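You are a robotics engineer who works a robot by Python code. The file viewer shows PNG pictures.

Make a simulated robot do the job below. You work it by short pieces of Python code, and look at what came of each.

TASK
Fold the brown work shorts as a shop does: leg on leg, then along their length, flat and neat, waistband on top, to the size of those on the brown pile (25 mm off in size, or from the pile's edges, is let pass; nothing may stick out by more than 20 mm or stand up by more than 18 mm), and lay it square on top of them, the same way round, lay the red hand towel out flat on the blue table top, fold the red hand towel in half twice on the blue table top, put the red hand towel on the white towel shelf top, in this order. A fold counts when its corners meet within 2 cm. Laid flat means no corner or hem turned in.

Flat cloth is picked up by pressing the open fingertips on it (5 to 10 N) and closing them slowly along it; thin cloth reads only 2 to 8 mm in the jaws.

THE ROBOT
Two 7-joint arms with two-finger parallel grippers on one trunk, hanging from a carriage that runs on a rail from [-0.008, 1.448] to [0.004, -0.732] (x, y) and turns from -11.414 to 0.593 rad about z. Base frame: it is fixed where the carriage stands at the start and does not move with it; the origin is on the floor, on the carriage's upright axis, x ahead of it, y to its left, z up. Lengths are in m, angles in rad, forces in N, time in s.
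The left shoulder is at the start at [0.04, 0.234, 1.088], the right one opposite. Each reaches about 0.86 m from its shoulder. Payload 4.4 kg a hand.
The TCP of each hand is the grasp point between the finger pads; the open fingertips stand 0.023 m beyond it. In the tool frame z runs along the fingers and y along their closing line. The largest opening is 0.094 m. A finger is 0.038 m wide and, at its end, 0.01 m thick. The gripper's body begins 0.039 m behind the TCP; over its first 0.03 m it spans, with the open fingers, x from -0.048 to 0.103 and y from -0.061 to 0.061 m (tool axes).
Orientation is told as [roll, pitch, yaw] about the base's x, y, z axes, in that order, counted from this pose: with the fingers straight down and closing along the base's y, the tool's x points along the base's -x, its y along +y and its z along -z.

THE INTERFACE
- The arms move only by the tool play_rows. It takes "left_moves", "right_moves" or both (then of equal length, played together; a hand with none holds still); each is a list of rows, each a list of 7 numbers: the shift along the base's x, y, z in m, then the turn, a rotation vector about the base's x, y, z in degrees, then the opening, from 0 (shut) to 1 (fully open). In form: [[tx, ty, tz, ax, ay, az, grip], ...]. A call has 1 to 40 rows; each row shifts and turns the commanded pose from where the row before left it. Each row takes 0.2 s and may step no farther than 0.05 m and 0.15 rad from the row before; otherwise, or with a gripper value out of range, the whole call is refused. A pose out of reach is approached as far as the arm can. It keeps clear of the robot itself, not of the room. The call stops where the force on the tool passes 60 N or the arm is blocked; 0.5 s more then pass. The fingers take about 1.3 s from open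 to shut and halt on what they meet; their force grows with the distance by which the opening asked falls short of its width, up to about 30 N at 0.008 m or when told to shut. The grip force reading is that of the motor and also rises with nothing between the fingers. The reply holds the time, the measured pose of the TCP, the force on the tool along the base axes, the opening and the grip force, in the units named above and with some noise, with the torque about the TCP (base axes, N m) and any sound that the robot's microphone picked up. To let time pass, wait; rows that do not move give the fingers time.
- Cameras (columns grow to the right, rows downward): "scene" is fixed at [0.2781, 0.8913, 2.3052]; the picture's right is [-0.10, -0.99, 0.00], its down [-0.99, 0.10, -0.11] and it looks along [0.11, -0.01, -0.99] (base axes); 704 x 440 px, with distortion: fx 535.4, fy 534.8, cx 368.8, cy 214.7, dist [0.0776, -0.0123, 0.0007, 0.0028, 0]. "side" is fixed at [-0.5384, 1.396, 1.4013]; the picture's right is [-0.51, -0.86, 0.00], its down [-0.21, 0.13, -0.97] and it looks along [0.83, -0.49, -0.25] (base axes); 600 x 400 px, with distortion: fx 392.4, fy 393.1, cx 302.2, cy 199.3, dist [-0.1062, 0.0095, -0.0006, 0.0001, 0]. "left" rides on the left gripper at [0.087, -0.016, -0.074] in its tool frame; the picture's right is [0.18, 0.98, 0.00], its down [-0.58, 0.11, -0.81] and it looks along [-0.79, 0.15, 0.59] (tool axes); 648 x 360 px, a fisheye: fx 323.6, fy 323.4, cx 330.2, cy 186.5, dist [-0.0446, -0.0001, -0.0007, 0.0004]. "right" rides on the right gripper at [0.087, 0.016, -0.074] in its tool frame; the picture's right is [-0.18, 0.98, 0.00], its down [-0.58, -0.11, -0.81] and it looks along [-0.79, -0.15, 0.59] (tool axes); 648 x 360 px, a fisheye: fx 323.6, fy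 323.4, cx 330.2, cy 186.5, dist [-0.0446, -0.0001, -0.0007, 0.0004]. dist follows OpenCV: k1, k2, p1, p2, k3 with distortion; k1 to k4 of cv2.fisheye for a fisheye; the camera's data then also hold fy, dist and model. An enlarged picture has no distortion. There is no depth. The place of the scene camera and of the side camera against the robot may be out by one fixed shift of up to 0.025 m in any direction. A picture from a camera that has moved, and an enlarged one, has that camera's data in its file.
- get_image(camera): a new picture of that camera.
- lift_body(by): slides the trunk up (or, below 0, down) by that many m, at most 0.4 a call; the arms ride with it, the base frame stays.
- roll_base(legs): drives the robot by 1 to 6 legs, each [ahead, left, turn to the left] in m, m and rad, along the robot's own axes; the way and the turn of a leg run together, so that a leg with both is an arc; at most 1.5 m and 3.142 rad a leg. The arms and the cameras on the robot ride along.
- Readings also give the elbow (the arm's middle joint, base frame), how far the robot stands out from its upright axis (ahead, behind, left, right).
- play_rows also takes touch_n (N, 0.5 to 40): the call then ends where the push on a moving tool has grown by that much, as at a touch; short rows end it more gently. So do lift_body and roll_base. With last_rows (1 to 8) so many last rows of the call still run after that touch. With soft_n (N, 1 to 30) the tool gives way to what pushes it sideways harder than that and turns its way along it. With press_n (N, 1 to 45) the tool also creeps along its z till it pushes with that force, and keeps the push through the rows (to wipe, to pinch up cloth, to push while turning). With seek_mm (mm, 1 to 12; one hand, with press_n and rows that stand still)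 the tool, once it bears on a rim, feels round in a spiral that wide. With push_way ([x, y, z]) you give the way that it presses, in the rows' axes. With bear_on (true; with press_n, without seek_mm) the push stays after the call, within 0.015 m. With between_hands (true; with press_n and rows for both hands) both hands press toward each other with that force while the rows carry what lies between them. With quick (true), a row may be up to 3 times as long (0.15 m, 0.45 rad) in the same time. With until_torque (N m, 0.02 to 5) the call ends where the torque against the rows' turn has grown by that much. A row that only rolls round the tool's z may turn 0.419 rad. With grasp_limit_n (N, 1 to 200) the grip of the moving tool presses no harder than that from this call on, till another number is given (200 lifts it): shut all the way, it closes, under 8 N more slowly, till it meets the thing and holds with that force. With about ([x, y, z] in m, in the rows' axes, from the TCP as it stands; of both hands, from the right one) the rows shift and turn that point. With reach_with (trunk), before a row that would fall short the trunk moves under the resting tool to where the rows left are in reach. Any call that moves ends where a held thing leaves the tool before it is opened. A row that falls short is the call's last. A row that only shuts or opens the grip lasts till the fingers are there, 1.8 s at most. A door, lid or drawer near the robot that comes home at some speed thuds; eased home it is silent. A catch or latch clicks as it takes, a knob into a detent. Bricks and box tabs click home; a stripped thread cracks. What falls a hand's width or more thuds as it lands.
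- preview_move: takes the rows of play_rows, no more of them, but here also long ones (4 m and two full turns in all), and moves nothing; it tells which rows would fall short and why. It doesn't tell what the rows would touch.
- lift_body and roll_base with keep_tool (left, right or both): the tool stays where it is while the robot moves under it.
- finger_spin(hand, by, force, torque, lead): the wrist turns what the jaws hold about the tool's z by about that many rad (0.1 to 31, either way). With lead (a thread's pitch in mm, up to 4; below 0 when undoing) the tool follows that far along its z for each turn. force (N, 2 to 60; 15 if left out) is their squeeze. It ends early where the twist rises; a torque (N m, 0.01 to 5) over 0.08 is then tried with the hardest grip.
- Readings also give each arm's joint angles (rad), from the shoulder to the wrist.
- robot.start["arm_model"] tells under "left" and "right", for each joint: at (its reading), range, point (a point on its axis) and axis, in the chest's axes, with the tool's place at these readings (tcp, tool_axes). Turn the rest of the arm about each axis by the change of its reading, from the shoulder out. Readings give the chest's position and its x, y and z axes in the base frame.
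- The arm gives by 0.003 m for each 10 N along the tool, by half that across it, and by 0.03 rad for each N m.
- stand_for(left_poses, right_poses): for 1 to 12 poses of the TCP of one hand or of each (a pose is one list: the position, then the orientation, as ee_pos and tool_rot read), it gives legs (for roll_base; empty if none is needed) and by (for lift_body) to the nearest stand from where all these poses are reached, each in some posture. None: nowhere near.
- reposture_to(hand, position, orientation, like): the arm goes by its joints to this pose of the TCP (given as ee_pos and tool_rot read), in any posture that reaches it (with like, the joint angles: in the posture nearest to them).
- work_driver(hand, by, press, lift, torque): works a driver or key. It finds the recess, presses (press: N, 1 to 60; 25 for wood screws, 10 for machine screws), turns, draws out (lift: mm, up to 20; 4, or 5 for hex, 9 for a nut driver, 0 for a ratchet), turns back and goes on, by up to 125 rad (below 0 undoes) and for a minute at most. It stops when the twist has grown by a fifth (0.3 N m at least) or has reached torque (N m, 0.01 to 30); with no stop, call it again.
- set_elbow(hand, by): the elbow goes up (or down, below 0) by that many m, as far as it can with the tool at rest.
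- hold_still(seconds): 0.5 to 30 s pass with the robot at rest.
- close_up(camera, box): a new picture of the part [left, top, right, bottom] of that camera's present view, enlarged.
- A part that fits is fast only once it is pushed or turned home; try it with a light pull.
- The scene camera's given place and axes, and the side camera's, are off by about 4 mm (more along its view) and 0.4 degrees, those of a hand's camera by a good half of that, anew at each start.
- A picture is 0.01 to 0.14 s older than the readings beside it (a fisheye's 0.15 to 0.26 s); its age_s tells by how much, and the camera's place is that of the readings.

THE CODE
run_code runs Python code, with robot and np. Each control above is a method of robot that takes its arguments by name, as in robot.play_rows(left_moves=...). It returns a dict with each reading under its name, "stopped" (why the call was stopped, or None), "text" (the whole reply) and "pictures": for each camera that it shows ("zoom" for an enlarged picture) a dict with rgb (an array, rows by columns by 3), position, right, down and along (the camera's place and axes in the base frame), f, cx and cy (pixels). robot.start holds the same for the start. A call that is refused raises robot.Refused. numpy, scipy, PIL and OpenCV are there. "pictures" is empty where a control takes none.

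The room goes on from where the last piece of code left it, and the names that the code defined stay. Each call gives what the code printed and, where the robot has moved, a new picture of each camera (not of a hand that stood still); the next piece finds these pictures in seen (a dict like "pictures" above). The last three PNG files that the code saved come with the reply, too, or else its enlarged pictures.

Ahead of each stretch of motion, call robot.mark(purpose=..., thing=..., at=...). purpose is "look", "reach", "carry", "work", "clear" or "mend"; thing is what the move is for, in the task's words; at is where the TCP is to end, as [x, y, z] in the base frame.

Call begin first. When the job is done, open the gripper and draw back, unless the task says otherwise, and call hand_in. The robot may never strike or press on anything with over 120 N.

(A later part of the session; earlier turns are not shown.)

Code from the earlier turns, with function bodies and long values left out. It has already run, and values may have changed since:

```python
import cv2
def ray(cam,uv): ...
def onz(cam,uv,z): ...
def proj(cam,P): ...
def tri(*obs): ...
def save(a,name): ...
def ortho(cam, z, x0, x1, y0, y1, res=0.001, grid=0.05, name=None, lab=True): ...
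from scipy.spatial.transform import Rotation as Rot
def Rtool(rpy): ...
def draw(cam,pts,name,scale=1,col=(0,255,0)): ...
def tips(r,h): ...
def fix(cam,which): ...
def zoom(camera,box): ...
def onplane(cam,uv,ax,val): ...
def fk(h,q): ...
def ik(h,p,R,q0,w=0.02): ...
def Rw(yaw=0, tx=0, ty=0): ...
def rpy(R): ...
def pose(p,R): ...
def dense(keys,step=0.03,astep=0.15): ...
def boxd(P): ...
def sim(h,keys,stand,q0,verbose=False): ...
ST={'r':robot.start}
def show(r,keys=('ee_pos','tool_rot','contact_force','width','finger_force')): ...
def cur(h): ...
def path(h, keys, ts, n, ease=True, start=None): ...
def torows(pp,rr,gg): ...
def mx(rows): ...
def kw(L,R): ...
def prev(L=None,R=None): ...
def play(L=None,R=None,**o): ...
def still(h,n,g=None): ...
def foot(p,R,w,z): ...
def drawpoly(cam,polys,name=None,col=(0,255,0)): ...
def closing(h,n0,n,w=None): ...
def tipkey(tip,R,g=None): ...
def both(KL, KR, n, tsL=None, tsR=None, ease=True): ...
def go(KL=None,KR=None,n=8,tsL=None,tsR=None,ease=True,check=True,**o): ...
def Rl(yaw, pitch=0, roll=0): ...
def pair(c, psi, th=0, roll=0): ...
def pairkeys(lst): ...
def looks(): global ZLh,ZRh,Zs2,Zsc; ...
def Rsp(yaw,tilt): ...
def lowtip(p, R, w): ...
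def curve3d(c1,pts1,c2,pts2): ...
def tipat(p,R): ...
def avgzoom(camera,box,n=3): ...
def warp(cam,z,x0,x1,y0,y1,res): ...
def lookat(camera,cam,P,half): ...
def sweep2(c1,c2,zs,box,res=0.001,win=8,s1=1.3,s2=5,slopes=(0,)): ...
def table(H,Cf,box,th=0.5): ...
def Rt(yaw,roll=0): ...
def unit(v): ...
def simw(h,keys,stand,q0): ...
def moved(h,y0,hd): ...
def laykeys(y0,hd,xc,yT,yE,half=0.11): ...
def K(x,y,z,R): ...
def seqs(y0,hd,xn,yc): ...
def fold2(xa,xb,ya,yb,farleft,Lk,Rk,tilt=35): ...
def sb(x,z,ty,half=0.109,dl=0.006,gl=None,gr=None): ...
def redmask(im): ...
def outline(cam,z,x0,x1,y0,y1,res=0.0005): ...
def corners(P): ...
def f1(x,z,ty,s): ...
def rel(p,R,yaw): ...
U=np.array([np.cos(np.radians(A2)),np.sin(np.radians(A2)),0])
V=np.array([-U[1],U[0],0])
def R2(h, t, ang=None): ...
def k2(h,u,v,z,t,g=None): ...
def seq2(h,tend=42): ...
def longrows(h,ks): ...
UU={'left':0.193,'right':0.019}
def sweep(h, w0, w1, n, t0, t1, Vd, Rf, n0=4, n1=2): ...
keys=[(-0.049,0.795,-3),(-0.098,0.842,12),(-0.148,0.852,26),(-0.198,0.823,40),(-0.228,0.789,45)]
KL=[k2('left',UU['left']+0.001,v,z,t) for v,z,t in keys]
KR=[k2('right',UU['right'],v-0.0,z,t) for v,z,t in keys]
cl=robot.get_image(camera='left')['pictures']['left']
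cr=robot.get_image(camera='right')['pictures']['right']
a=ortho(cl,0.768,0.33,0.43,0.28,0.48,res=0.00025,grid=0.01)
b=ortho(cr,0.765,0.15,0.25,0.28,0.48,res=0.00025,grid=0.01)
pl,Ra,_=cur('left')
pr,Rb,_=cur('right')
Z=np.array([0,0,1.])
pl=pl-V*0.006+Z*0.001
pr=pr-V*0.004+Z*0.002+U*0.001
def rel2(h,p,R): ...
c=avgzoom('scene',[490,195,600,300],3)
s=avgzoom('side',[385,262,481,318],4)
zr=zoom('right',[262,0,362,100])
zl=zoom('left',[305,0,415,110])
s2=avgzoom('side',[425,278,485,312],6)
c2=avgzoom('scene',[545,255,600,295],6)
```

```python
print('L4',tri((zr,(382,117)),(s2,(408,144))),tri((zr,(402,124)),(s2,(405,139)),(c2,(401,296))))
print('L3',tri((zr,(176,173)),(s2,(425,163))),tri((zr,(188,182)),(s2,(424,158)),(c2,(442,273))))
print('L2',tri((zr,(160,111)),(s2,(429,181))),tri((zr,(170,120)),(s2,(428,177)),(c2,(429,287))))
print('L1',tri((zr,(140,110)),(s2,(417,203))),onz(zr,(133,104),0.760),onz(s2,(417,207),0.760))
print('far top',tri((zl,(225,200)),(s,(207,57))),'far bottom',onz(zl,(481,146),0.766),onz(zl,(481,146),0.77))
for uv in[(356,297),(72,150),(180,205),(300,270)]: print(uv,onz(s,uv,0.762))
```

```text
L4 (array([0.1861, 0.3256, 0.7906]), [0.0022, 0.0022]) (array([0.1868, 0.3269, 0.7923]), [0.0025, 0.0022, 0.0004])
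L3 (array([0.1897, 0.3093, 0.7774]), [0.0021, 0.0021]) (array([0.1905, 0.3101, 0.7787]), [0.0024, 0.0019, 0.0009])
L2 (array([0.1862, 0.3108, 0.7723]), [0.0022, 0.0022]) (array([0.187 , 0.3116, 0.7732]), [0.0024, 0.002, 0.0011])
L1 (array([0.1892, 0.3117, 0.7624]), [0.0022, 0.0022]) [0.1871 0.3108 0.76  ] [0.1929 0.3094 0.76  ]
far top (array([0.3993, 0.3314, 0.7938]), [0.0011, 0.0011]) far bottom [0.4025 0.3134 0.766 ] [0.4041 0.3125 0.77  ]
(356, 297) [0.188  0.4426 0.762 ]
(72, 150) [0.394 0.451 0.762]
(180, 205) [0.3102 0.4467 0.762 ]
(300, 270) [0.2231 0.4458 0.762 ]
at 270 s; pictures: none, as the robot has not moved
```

```python
A3=1.5
def R3(h,t): return R2(h,t,A3)
def two(h,x,yo,zo,yi,zi):
    # pose from the two pad edges: outer (yo,zo), inner (yi,zi)
    t=np.degrees(np.arctan2(zi-zo,yi-yo));return tipkey([x,(yo+yi)/2,(zo+zi)/2],R3(h,t),float(np.hypot(yi-yo,zi-zo)))
KL=[two('left',0.383,0.300,0.815,0.342,0.829),two('left',0.383,0.309,0.788,0.349,0.800)]
KR=[two('right',0.206,0.297,0.815,0.339,0.829),two('right',0.206,0.306,0.788,0.345,0.800)]
robot.mark(purpose='mend',thing='top corners of the folded red hand towel',at=KR[-1][0].tolist())
r=go(KL,KR,n=7,tsL=[0.55,1])
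cl=robot.get_image(camera='left')['pictures']['left'];cr=robot.get_image(camera='right')['pictures']['right']
a=ortho(cl,0.765,0.33,0.43,0.28,0.40,res=0.0002,grid=0.01);b=ortho(cr,0.765,0.15,0.25,0.28,0.40,res=0.0002,grid=0.01);save(np.vstack([a[:495,:595],b[:495,:595]]),'a.png')
```

```text
t 272.8 stopped None
  left [0.3837, 0.323, 0.8148] [-0.297, -0.002, -3.114] [-3.1, -2.8, 2.7] 0.0418 0.1 q [1.114, 0.017, -1.897, 1.353, 1.225, -1.466, -1.374] el [0.411, 0.572, 1.106]
  right [0.2058, 0.3186, 0.8159] [0.298, 0.007, 0.028] [-0.1, -0.2, 1.6] 0.041 0.0 q [0.75, 0.688, -1.744, 2.15, 0.733, -1.112, 1.293] el [0.12, -0.034, 1.051]
  base [-0.0013, 0.4641, -0.26] chest [-0.0026, 0.4632, 1.2808]
   ["left joints allow a turn about the tool's z of: [1.571, -5.061]", "right joints allow a turn about the tool's z of: [3.142, -5.061]"]
at 273 s; pictures: scene, right, left, side, a.png
```

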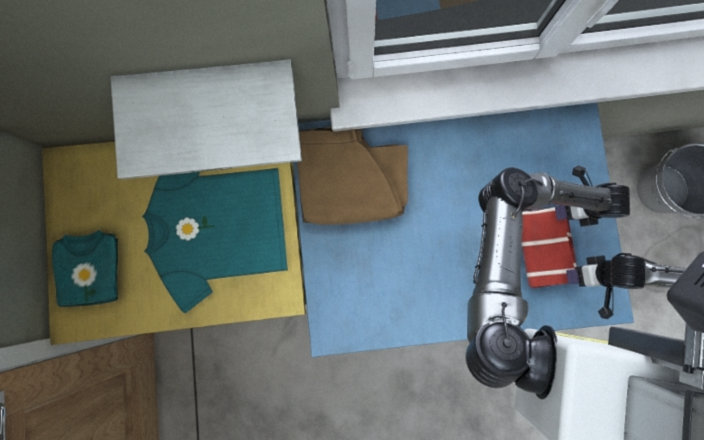

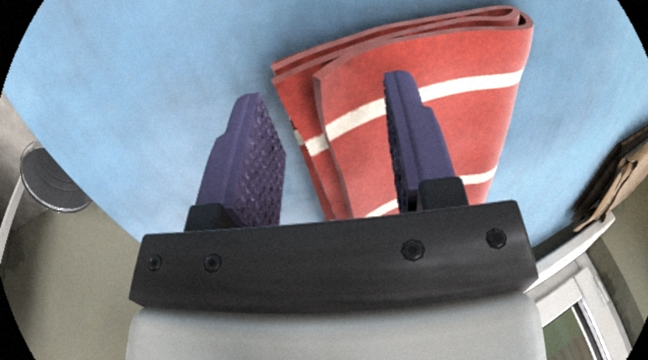

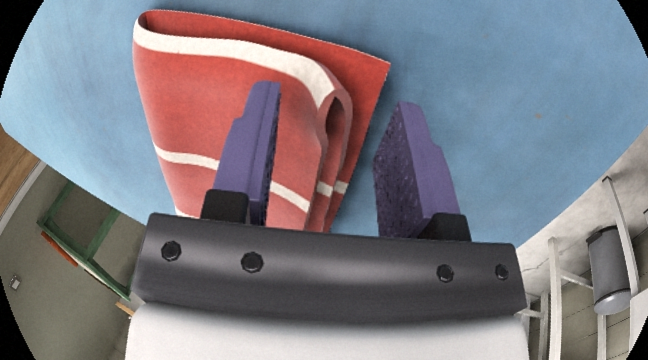

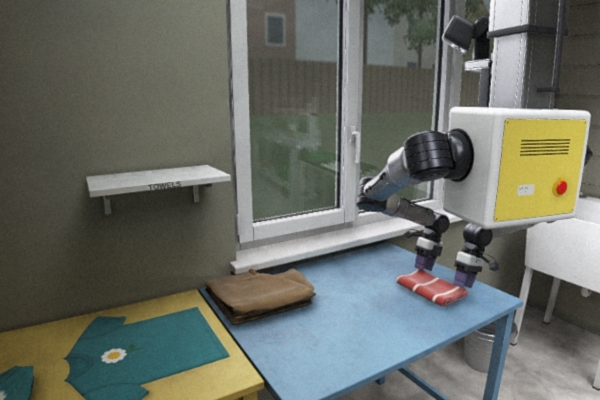

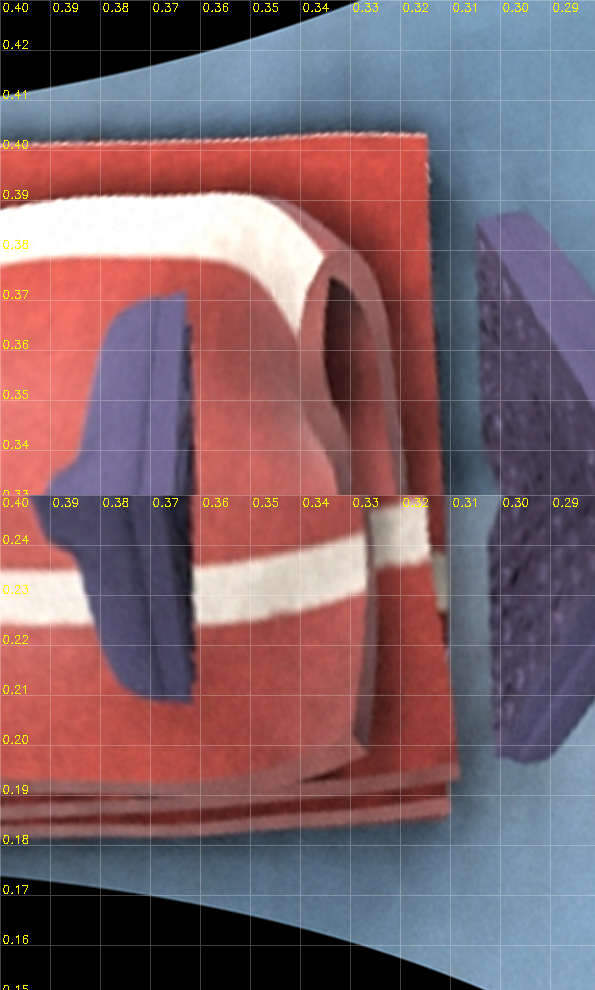

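```python
KL=[two('left',0.384,0.3105,0.7650,0.3505,0.7770)];KR=[two('right',0.205,0.3070,0.7650,0.3460,0.7770)]
robot.mark(purpose='mend',thing='top corners of the folded red hand towel',at=KR[-1][0].tolist())
r=go(KL,KR,n=4)
def handpics(name='a.png'):
    global zl,zr
    zl=zoom('left',[250,10,430,150]);zr=zoom('right',[230,10,410,150]);save(np.hstack([zl['rgb'],zr['rgb']]),name)
handpics()
```

```text
t 274.1 stopped None
  left [0.3836, 0.3236, 0.7938] [-0.286, 0.007, -3.112] [-2.5, -1.6, 3.0] 0.0419 0.2 q [1.079, 0.007, -1.913, 1.302, 1.194, -1.428, -1.391] el [0.403, 0.57, 1.095]
  right [0.2055, 0.3195, 0.7936] [0.298, 0.0, 0.028] [-0.8, -1.9, 2.2] 0.041 0.0 q [0.728, 0.672, -1.766, 2.087, 0.7, -1.063, 1.283] el [0.119, -0.028, 1.045]
  base [-0.0013, 0.4641, -0.26] chest [-0.0026, 0.4631, 1.2819]
   ["left joints allow a turn about the tool's z of: [1.571, -5.061]", "right joints allow a turn about the tool's z of: [3.142, -5.061]"]
at 274 s; pictures: scene, right, left, side, a.png
```

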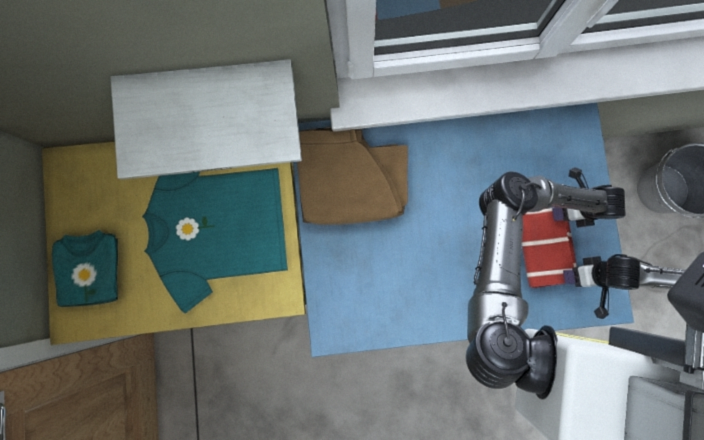

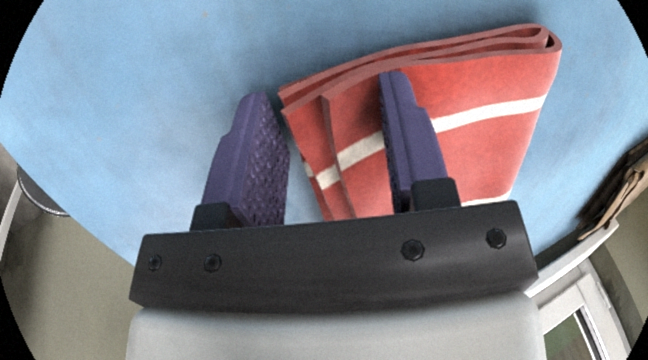

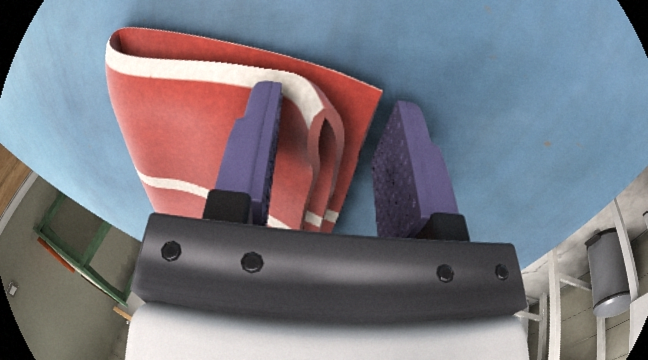

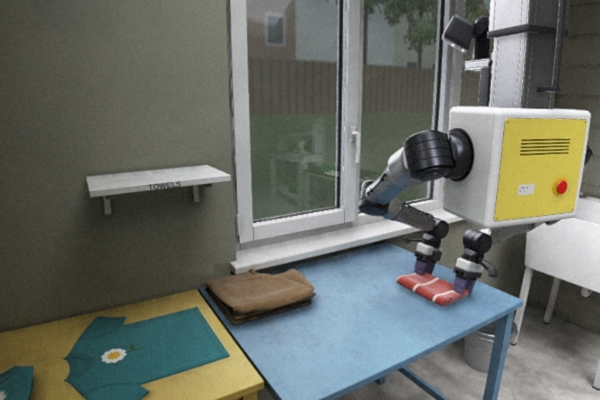

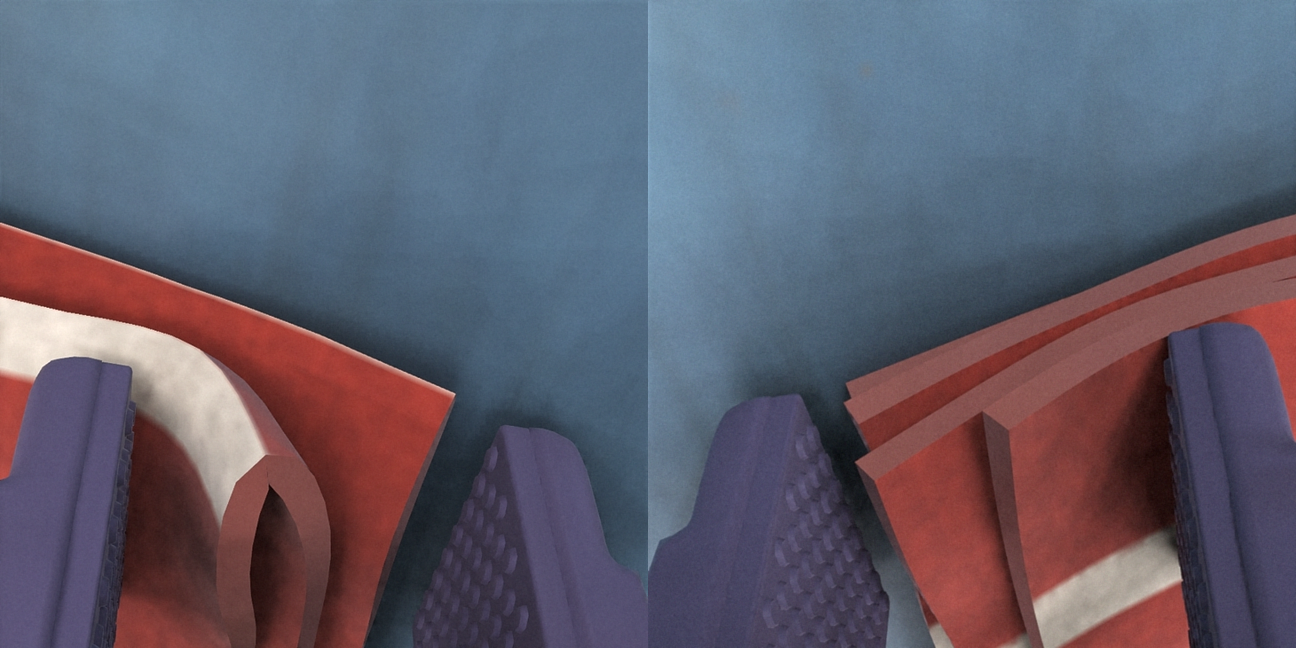

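```python
KL=[two('left',0.384,0.3105,0.7650,0.3385,0.7767)];KR=[two('right',0.205,0.3070,0.7650,0.3335,0.7767)]
robot.mark(purpose='mend',thing='top corners of the folded red hand towel',at=KR[-1][0].tolist())
r=go(KL,KR,n=3,ease=False)
handpics()
```

```text
t 275.1 stopped None
  left [0.3842, 0.3156, 0.7923] [-0.398, -0.007, -3.119] [-1.9, -2.0, 3.1] 0.0292 0.8 q [1.068, -0.075, -1.923, 1.173, 1.246, -1.515, -1.449] el [0.391, 0.542, 1.094]
  right [0.2051, 0.3119, 0.7915] [0.415, -0.004, 0.021] [-1.0, -1.9, 3.5] 0.0286 0.8 q [0.716, 0.733, -1.756, 2.072, 0.763, -0.902, 1.196] el [0.103, -0.043, 1.053]
  base [-0.0013, 0.4642, -0.26] chest [-0.0026, 0.4635, 1.2819]
   ["left joints allow a turn about the tool's z of: [1.571, -4.887]", "right joints allow a turn about the tool's z of: [3.142, -5.061]"]
at 275 s; pictures: scene, right, left, side, a.png
```

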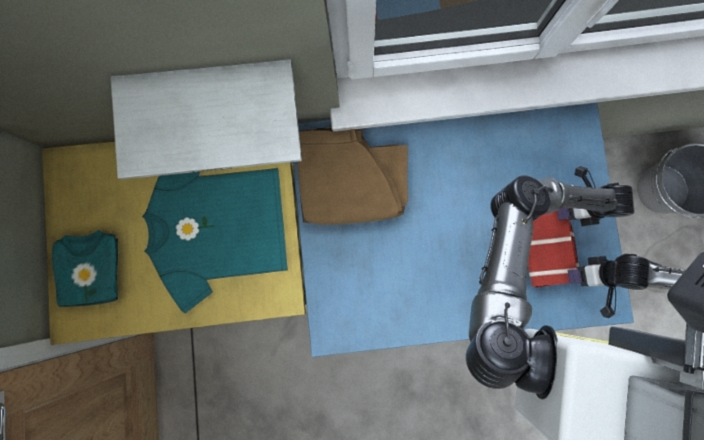

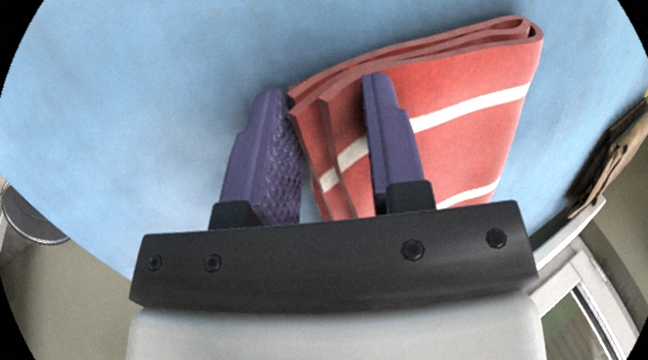

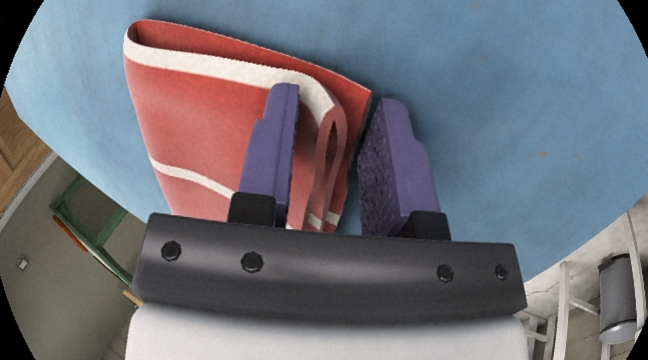

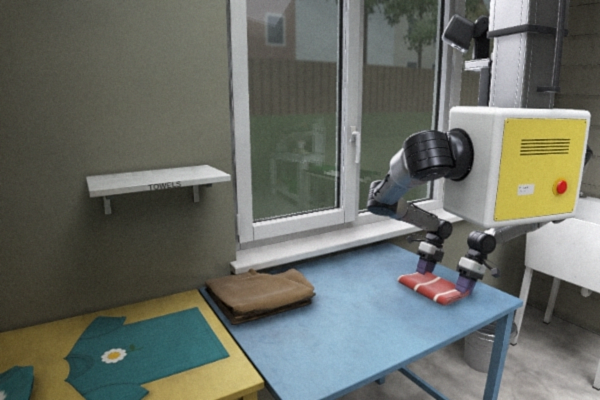

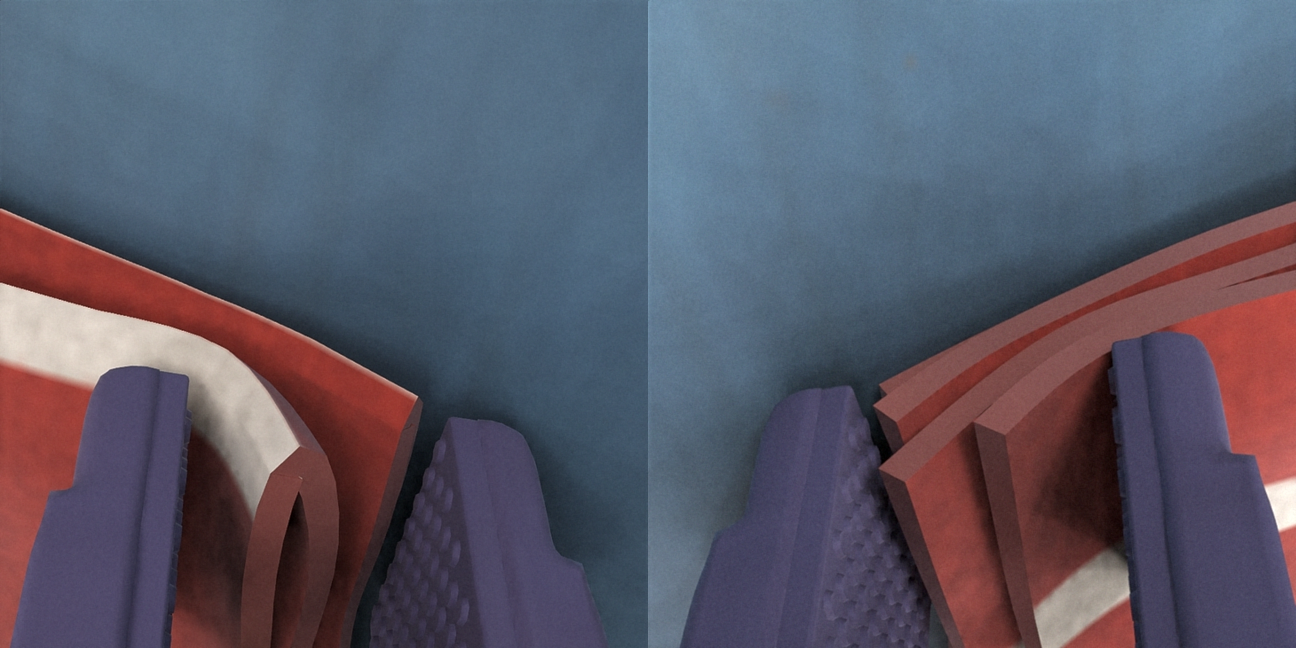

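```python
s2=avgzoom('side',[425,275,485,312],5);save(s2['rgb'],'b.png')
for nm,uv,z in[('L1',(882-648,388),0.763),('L2',(882-648,410),0.771),('L3',(892-648,475),0.778),('L4',(990-648,428),0.781)]:
    print(nm,onz(zr,uv,z).round(4),onplane(zr,uv,0,0.187).round(4))
print('far bottom',onz(zl,(418,397),0.766).round(4),'top',onplane(zl,(303,447),0,0.399).round(4))
for h in('left','right'):
    p,R,g=cur(h);w=ST['r'][h+'_width'];t=p+R[:,2]*0.023;print(h,(t+R[:,1]*w/2).round(4),(t-R[:,1]*w/2).round(4))
```

```text
L1 [0.1864 0.3108 0.763 ] [0.187  0.3109 0.7622]
L2 [0.1836 0.3088 0.771 ] [0.187  0.3095 0.7662]
L3 [0.1869 0.3066 0.778 ] [0.187  0.3066 0.7778]
L4 [0.1838 0.3178 0.781 ] [0.187  0.3189 0.7769]
far bottom [0.4015 0.3134 0.766 ] top [0.399  0.3223 0.7798]
left [0.3841 0.3111 0.7654] [0.3836 0.338  0.7768]
right [0.2047 0.3343 0.7762] [0.2053 0.3081 0.7647]
at 275 s; pictures: b.png
```

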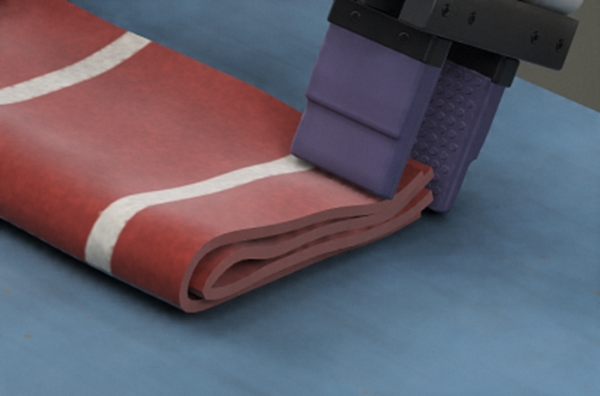

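```python
KL=[two('left',0.384,0.3110,0.7650,0.3345,0.7757)];KR=[two('right',0.205,0.3075,0.7650,0.3305,0.7757)]
robot.mark(purpose='mend',thing='top corners of the folded red hand towel',at=KR[-1][0].tolist())
L1_,R1_=both(KL,KR,1,ease=False)
up=lambda k:[list(map(float,[0,0,0,0,0,0,k[2]/0.094]))]+[list(map(float,[0,dy,dz,0,0,0,k[2]/0.094])) for dy,dz in[(0,0.004),(0,0.010),(0.001,0.014),(0.002,0.012),(0.001,0.005)]]
r=play(L1_+up(KL[0]),R1_+up(KR[0]))
handpics();s2=avgzoom('side',[385,262,481,318],5);save(s2['rgb'],'b.png')
```

```text
t 276.9 stopped None
  left [0.3847, 0.3171, 0.8355] [-0.424, 0.002, -3.119] [-1.1, -0.6, 0.2] 0.025 0.0 q [1.145, -0.047, -1.906, 1.295, 1.295, -1.595, -1.389] el [0.408, 0.5479, 1.118]
  right [0.2057, 0.3121, 0.8362] [0.433, 0.0, 0.031] [-1.2, -1.8, 0.1] 0.0247 0.0 q [0.785, 0.766, -1.747, 2.194, 0.817, -0.962, 1.227] el [0.11, -0.055, 1.071]
  base [-0.0013, 0.4641, -0.26] chest [-0.0025, 0.4631, 1.2808]
   ["left joints allow a turn about the tool's z of: [1.571, -4.712]", "right joints allow a turn about the tool's z of: [3.142, -5.061]"]
at 277 s; pictures: scene, right, left, side, a.png, b.png
```

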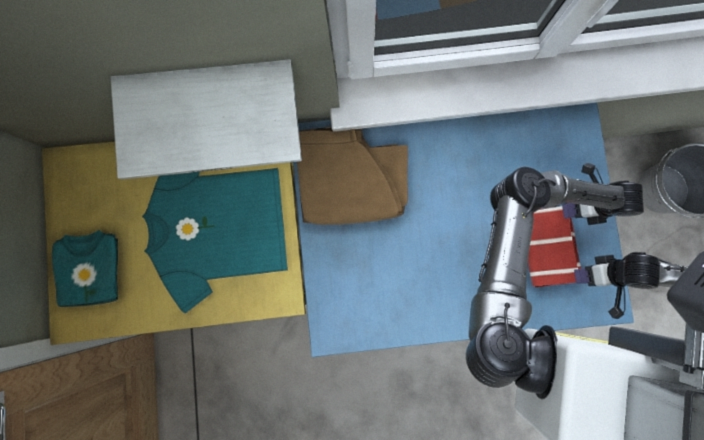

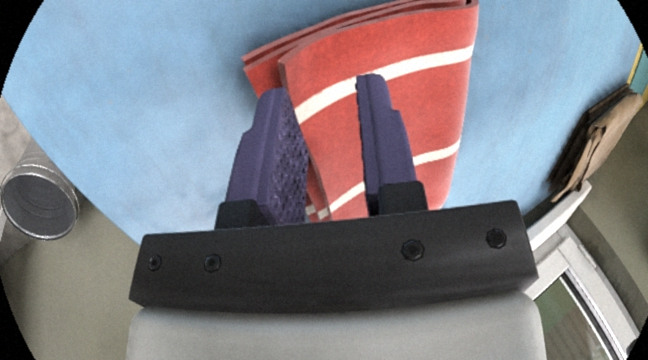

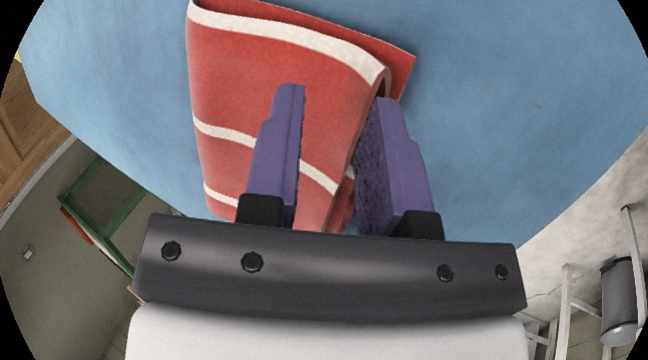

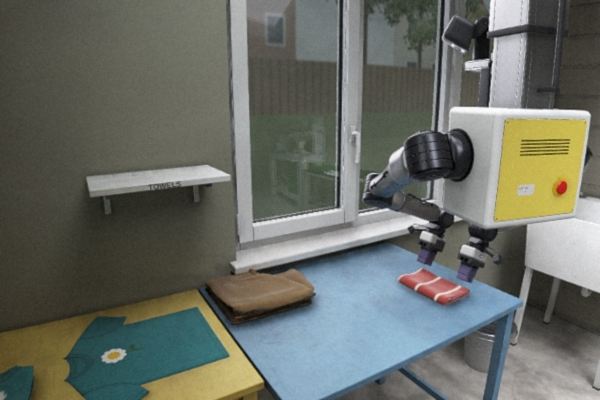

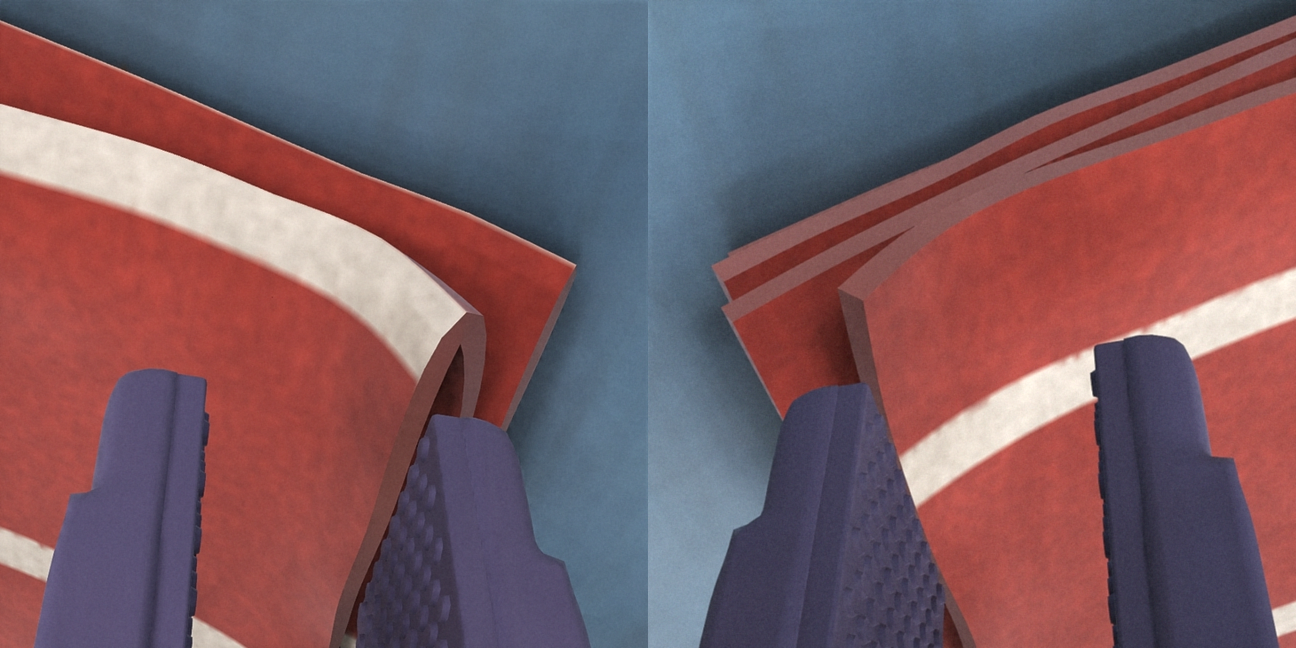

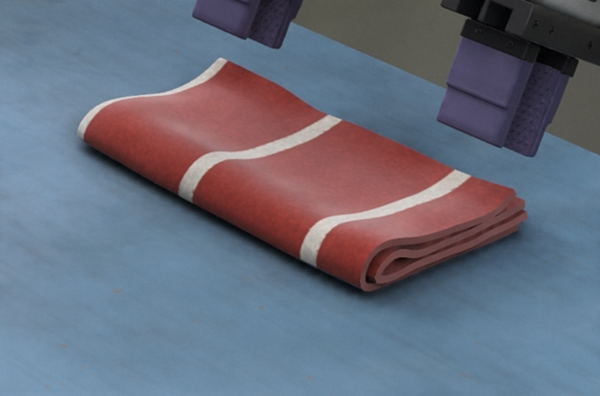

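```python
s3=avgzoom('side',[445,280,485,306],6);save(s3['rgb'],'a.png')
c=avgzoom('scene',[500,195,600,300],4);ortho(c,0.775,0.16,0.43,0.27,0.48,res=0.0004,grid=0.01,name='b.png')
print('L4',tri((zr,(852-648,294)),(s2,(516,190))))
print('L3',tri((zr,(729-648,314)),(s2,(525,202))))
print('L2',tri((zr,(719-648,271)),(s2,(527,214))))
print('far top',tri((zl,(466,314)),(s2,(224,58))),'far bottom',onz(zl,(575,265),0.766))
for uv in[(366,291),(82,140),(186,200),(310,266)]: print(uv,onz(s2,uv,0.764))
```

```text
L4 (array([0.1859, 0.3149, 0.791 ]), [0.0018, 0.0018])
L3 (array([0.1892, 0.3002, 0.7782]), [0.0018, 0.0018])
L2 (array([0.1861, 0.3015, 0.7725]), [0.0019, 0.0019])
far top (array([0.4019, 0.3157, 0.7884]), [0.0009, 0.0009]) far bottom [0.4034 0.3066 0.766 ]
(366, 291) [0.1872 0.4358 0.764 ]
(82, 140) [0.3979 0.4391 0.764 ]
(186, 200) [0.3101 0.4421 0.764 ]
(310, 266) [0.221  0.4406 0.764 ]
at 277 s; pictures: a.png, b.png
```

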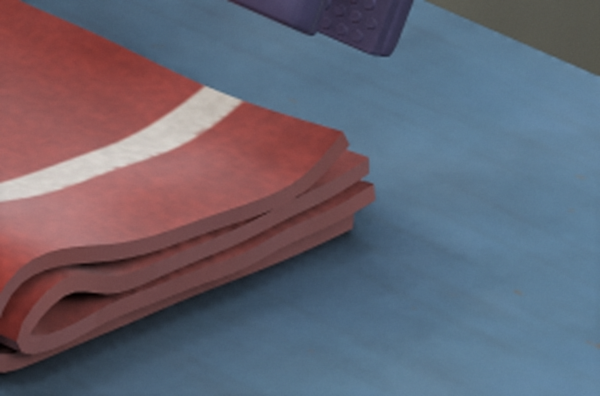

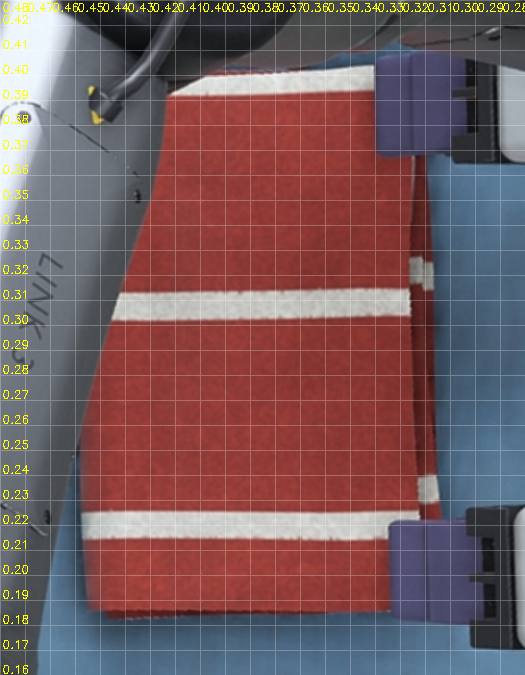

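```python
A3=0.0
def twof(h,x,yo,zo,yi,zi):
    # outer finger on the +y side
    t=-np.degrees(np.arctan2(zi-zo,yo-yi));return tipkey([x,(yo+yi)/2,(zo+zi)/2],R3(h,t),float(np.hypot(yi-yo,zi-zo)))
KL=[tipkey([0.38,0.385,0.822],R3('left',3),0.04),twof('left',0.375,0.453,0.790,0.409,0.801)]
KR=[tipkey([0.208,0.385,0.822],R3('right',3),0.04),twof('right',0.210,0.453,0.790,0.409,0.801)]
robot.mark(purpose='reach',thing='fold of the red hand towel',at=KR[-1][0].tolist())
r=go(KL,KR,n=11,tsL=[0.5,1])
cl=robot.get_image(camera='left')['pictures']['left'];cr=robot.get_image(camera='right')['pictures']['right']
a=ortho(cl,0.772,0.33,0.43,0.37,0.49,res=0.0002,grid=0.01);b=ortho(cr,0.772,0.15,0.25,0.37,0.49,res=0.0002,grid=0.01);save(np.vstack([a[:495,:595],b[:495,:595]]),'a.png')
handpics('b.png')
```

```text
t 279.9 stopped None
  left [0.3745, 0.4376, 0.8186] [0.244, -0.002, -3.138] [-1.5, -2.6, 0.2] 0.0452 0.1 q [1.051, 0.557, -1.88, 1.895, 0.862, -0.974, -1.316] el [0.416, 0.773, 1.108]
  right [0.21, 0.4376, 0.8185] [-0.243, -0.002, -0.002] [0.7, -0.2, 0.2] 0.0446 0.1 q [0.761, 0.11, -1.843, 1.902, 0.717, -1.799, 1.66] el [0.217, 0.151, 1.004]
  base [-0.0013, 0.4642, -0.26] chest [-0.0027, 0.4634, 1.2821]
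   ["left joints allow a turn about the tool's z of: [2.269, -5.585]", "right joints allow a turn about the tool's z of: [1.745, -5.061]"]
at 280 s; pictures: scene, right, left, side, a.png, b.png
```

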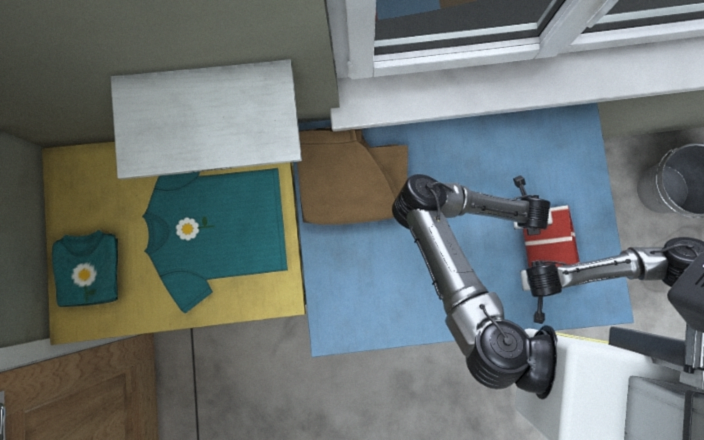

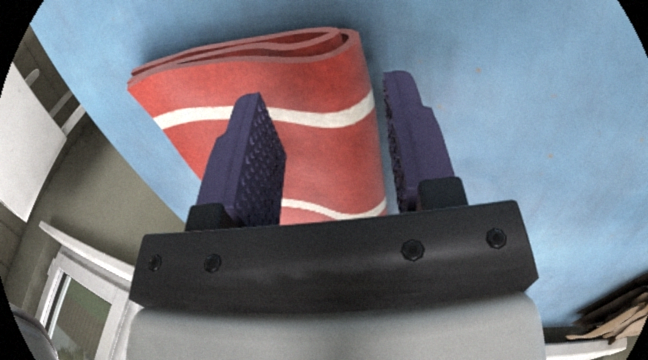

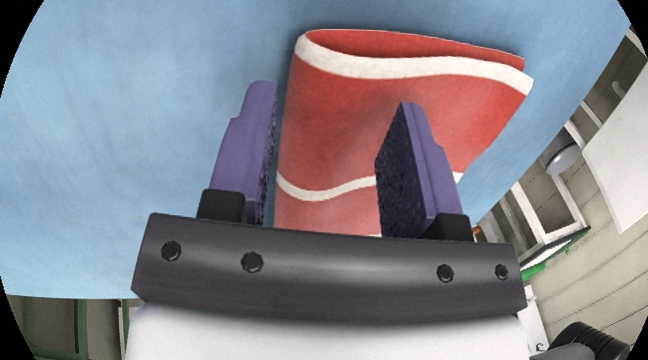

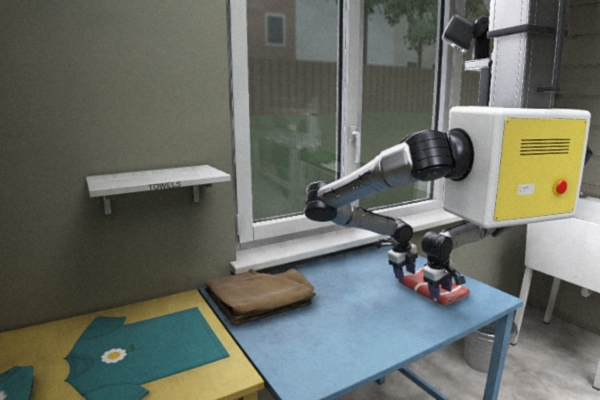

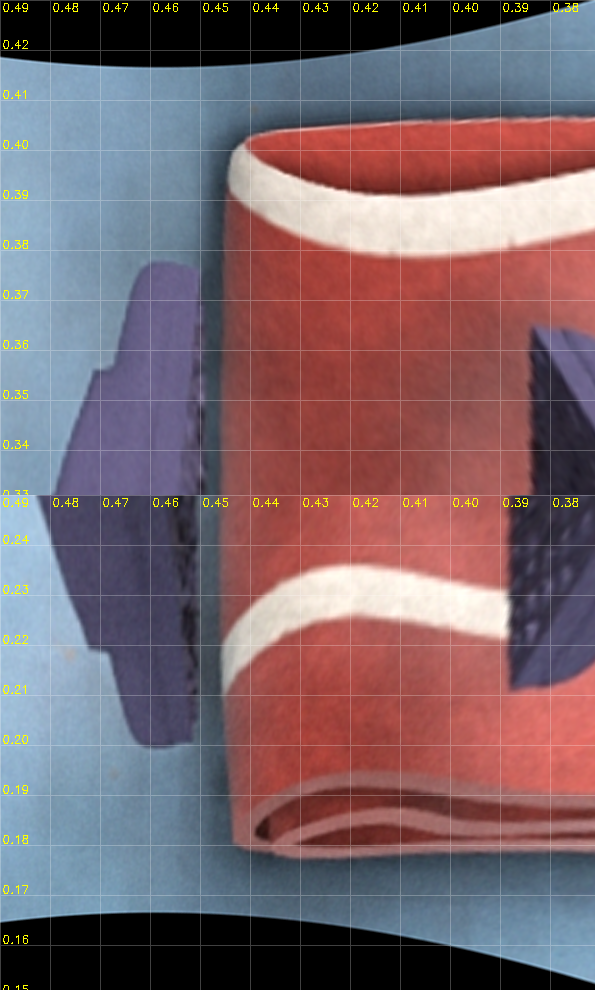

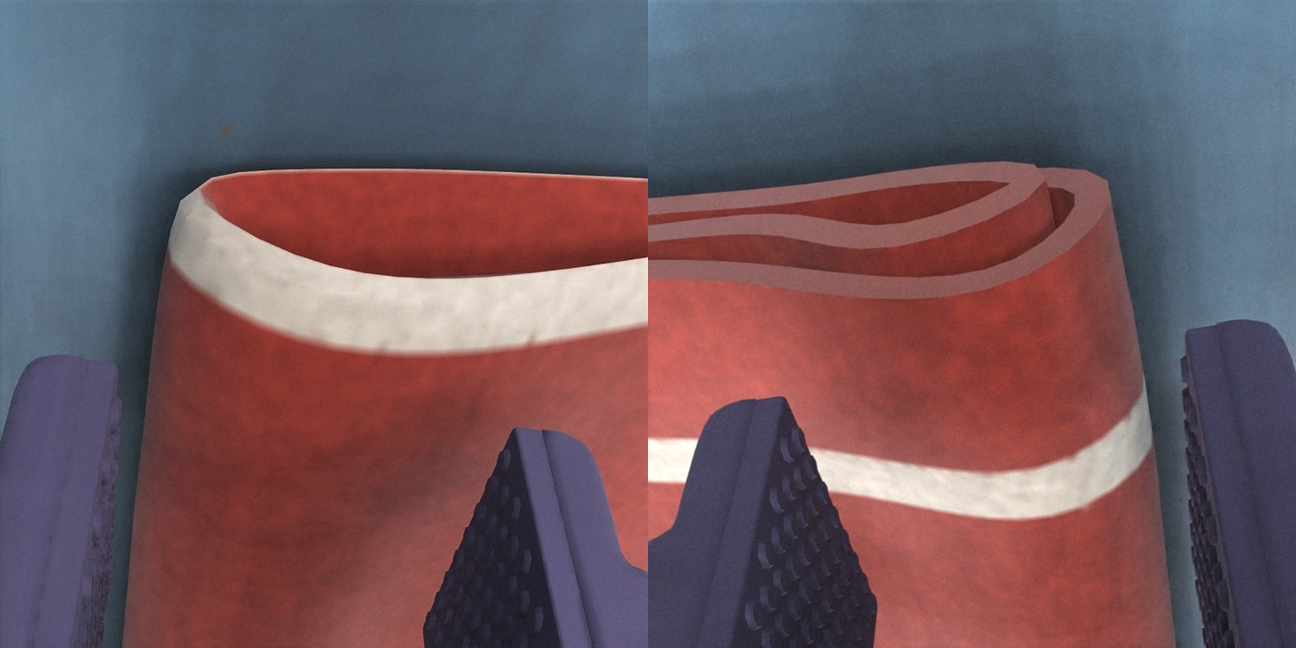

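```python
XX={'left':0.376,'right':0.209}
robot.mark(purpose='reach',thing='fold of the red hand towel',at=twof('right',0.209,0.4505,0.763,0.4055,0.773)[0].tolist())
r=go([twof('left',XX['left'],0.4505,0.763,0.4055,0.773)],[twof('right',XX['right'],0.4505,0.763,0.4055,0.773)],n=5)
def scoop(h):
    ks=[twof(h,XX[h],0.4505,0.763,0.4055,0.773)]
    for i in range(1,9):
        s=i/8;ks.append(twof(h,XX[h],0.4505-s*0.0315,0.763+0.001*s*s,0.4055,0.773-0.001*s))
    rows=[]
    for a,b in zip(ks[:-1],ks[1:]):
        rows.append(list(map(float,np.r_[b[0]-a[0],np.degrees(Rot.from_matrix(b[1]@a[1].T).as_rotvec()),b[2]/0.094])))
    return rows+[[0,0,0,0,0,0,0.008/0.094],[0,0,0,0,0,0,0.0],[0,0,0,0,0,0,0.0]]
print(np.round(scoop('left'),4))
if not r['stopped']:
    robot.mark(purpose='work',thing='pinch the fold of the red hand towel',at=twof('right',0.209,0.419,0.764,0.4055,0.772)[0].tolist())
    r=play(scoop('left'),scoop('right'),grasp_limit_n=25)
    handpics('a.png');s2=avgzoom('side',[385,262,481,318],4);save(s2['rgb'],'b.png')
```

```text
t 281.6 stopped None
  left [0.376, 0.4326, 0.7911] [0.218, 0.0, -3.14] [-3.1, -1.5, 5.9] 0.0452 0.2 q [1.018, 0.511, -1.894, 1.808, 0.853, -0.955, -1.335] el [0.412, 0.758, 1.094]
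  right [0.2091, 0.4328, 0.791] [-0.223, 0.002, -0.002] [0.2, 0.7, 5.5] 0.0457 0.4 q [0.733, 0.131, -1.862, 1.848, 0.677, -1.721, 1.627] el [0.207, 0.145, 0.997]
  base [-0.0013, 0.4641, -0.26] chest [-0.0025, 0.4634, 1.2822]
   ["left joints allow a turn about the tool's z of: [2.269, -5.585]", "right joints allow a turn about the tool's z of: [2.618, -5.061]"]
[[ 0.     -0.0016 -0.0001 -0.9727 -0.     -0.      0.4493]
 [ 0.     -0.0015 -0.0001 -1.1233  0.      0.      0.4082]
 [ 0.     -0.0015 -0.0002 -1.3242 -0.      0.      0.3672]
 [ 0.     -0.0014 -0.0002 -1.6     0.     -0.      0.3264]
 [ 0.     -0.0012 -0.0002 -1.9927  0.      0.      0.2857]
 [ 0.     -0.001  -0.0003 -2.5767  0.     -0.      0.2455]
 [ 0.     -0.0007 -0.0005 -3.4942 -0.     -0.      0.2057]
 [ 0.     -0.0002 -0.0009 -5.038   0.      0.      0.1669]
 [ 0.      0.      0.      0.      0.      0.      0.0851]
 [ 0.      0.      0.      0.      0.      0.      0.    ]
 [ 0.      0.      0.      0.      0.      0.      0.    ]]
t 284.9 stopped None
  left [0.3768, 0.4231, 0.7905] [0.538, -0.003, 3.138] [-3.1, -2.2, 9.8] 0.0142 19.9 q [0.929, 0.606, -1.833, 1.813, 0.74, -0.623, -1.375] el [0.391, 0.796, 1.08]
  right [0.2099, 0.4245, 0.7902] [-0.541, 0.003, 0.002] [1.3, 1.3, 9.9] 0.011 22.4 q [0.827, -0.026, -2.019, 1.71, 0.852, -1.895, 1.747] el [0.243, 0.195, 1.018]
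  base [-0.0013, 0.4641, -0.26] chest [-0.0022, 0.4633, 1.2811]
   ["left joints allow a turn about the tool's z of: [2.793, -5.411]", "right joints allow a turn about the tool's z of: [1.396, -4.887]"]
at 285 s; pictures: scene, right, left, side, a.png, b.png
```

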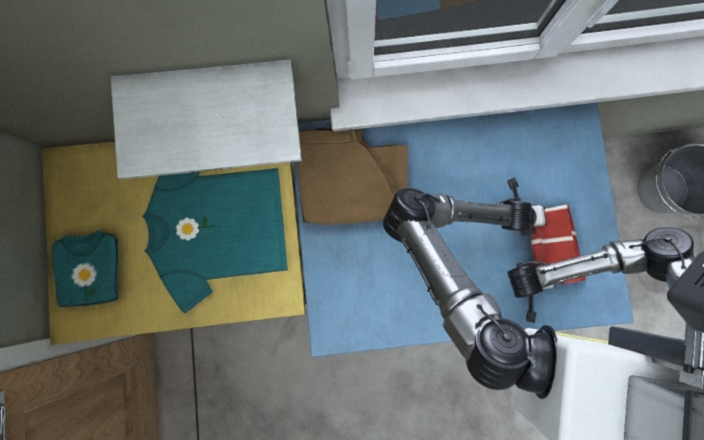

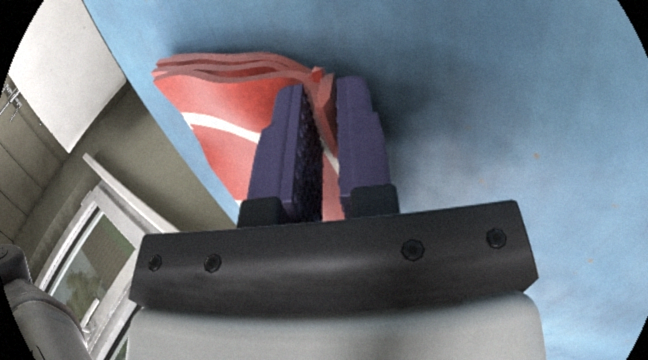

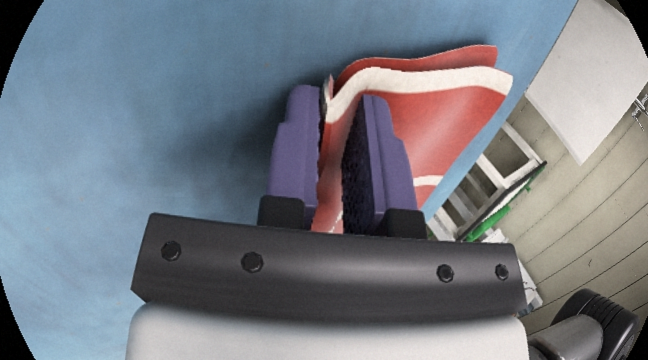

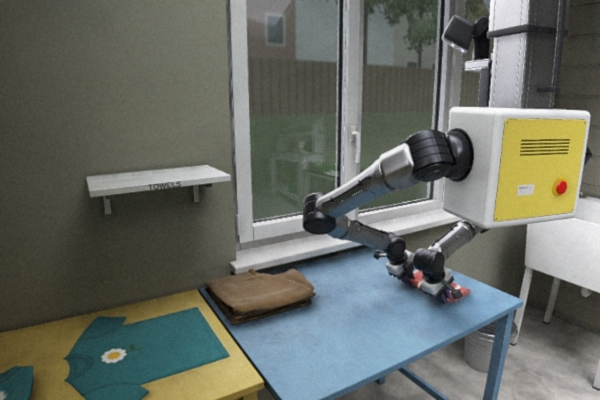

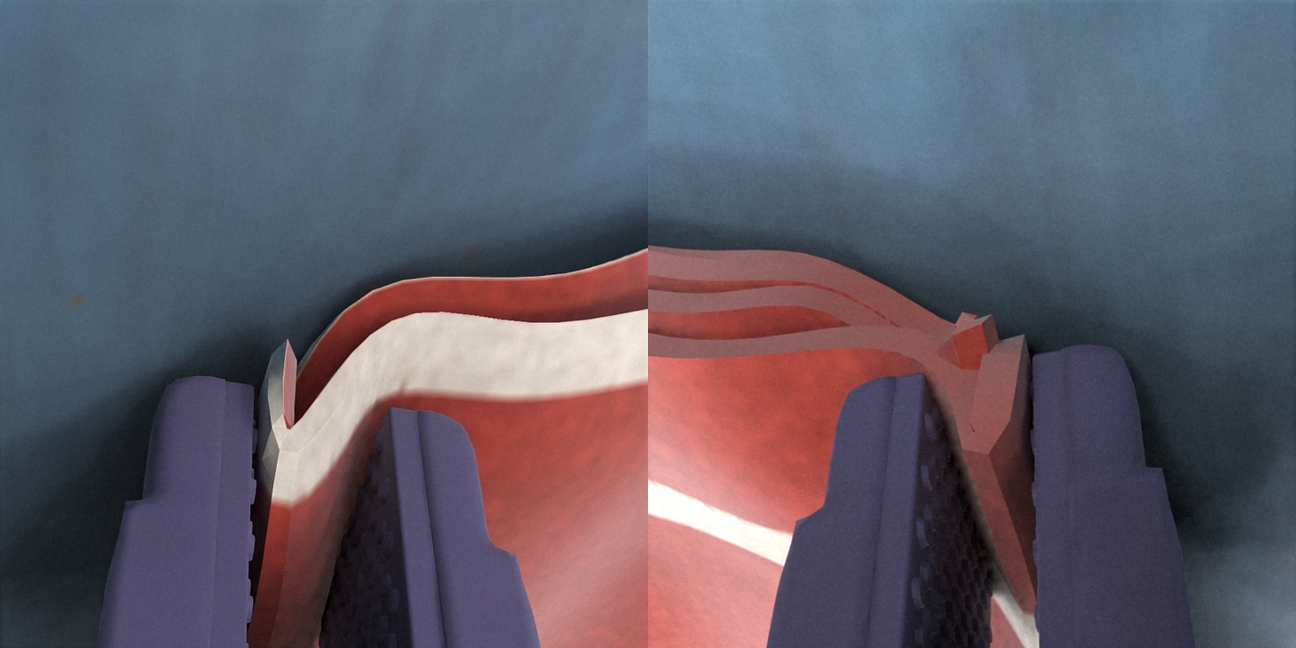

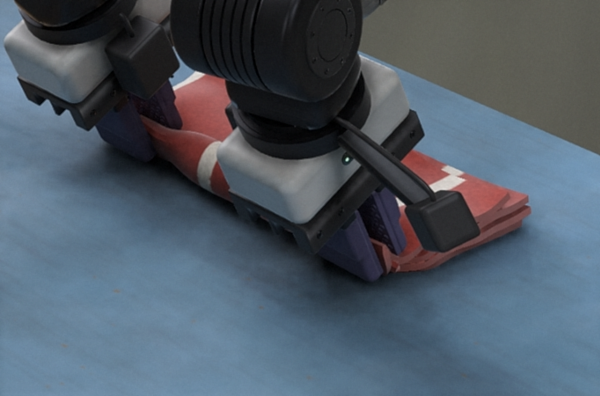

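```python
zr=zoom('right',[140,35,230,110]);s3=avgzoom('side',[445,280,485,306],6)
save(np.hstack([zr['rgb'],cv2.resize(s3['rgb'],None,fx=1,fy=1).astype(np.uint8).repeat(1,0)[:396] if False else np.pad(s3['rgb'].astype(np.uint8),((0,648-s3['rgb'].shape[0]),(0,0),(0,0)))]),'a.png')
c=avgzoom('scene',[510,195,610,300],4);ortho(c,0.775,0.16,0.43,0.26,0.46,res=0.0004,grid=0.01,name='b.png');
```

```text
at 285 s; pictures: a.png, b.png
```

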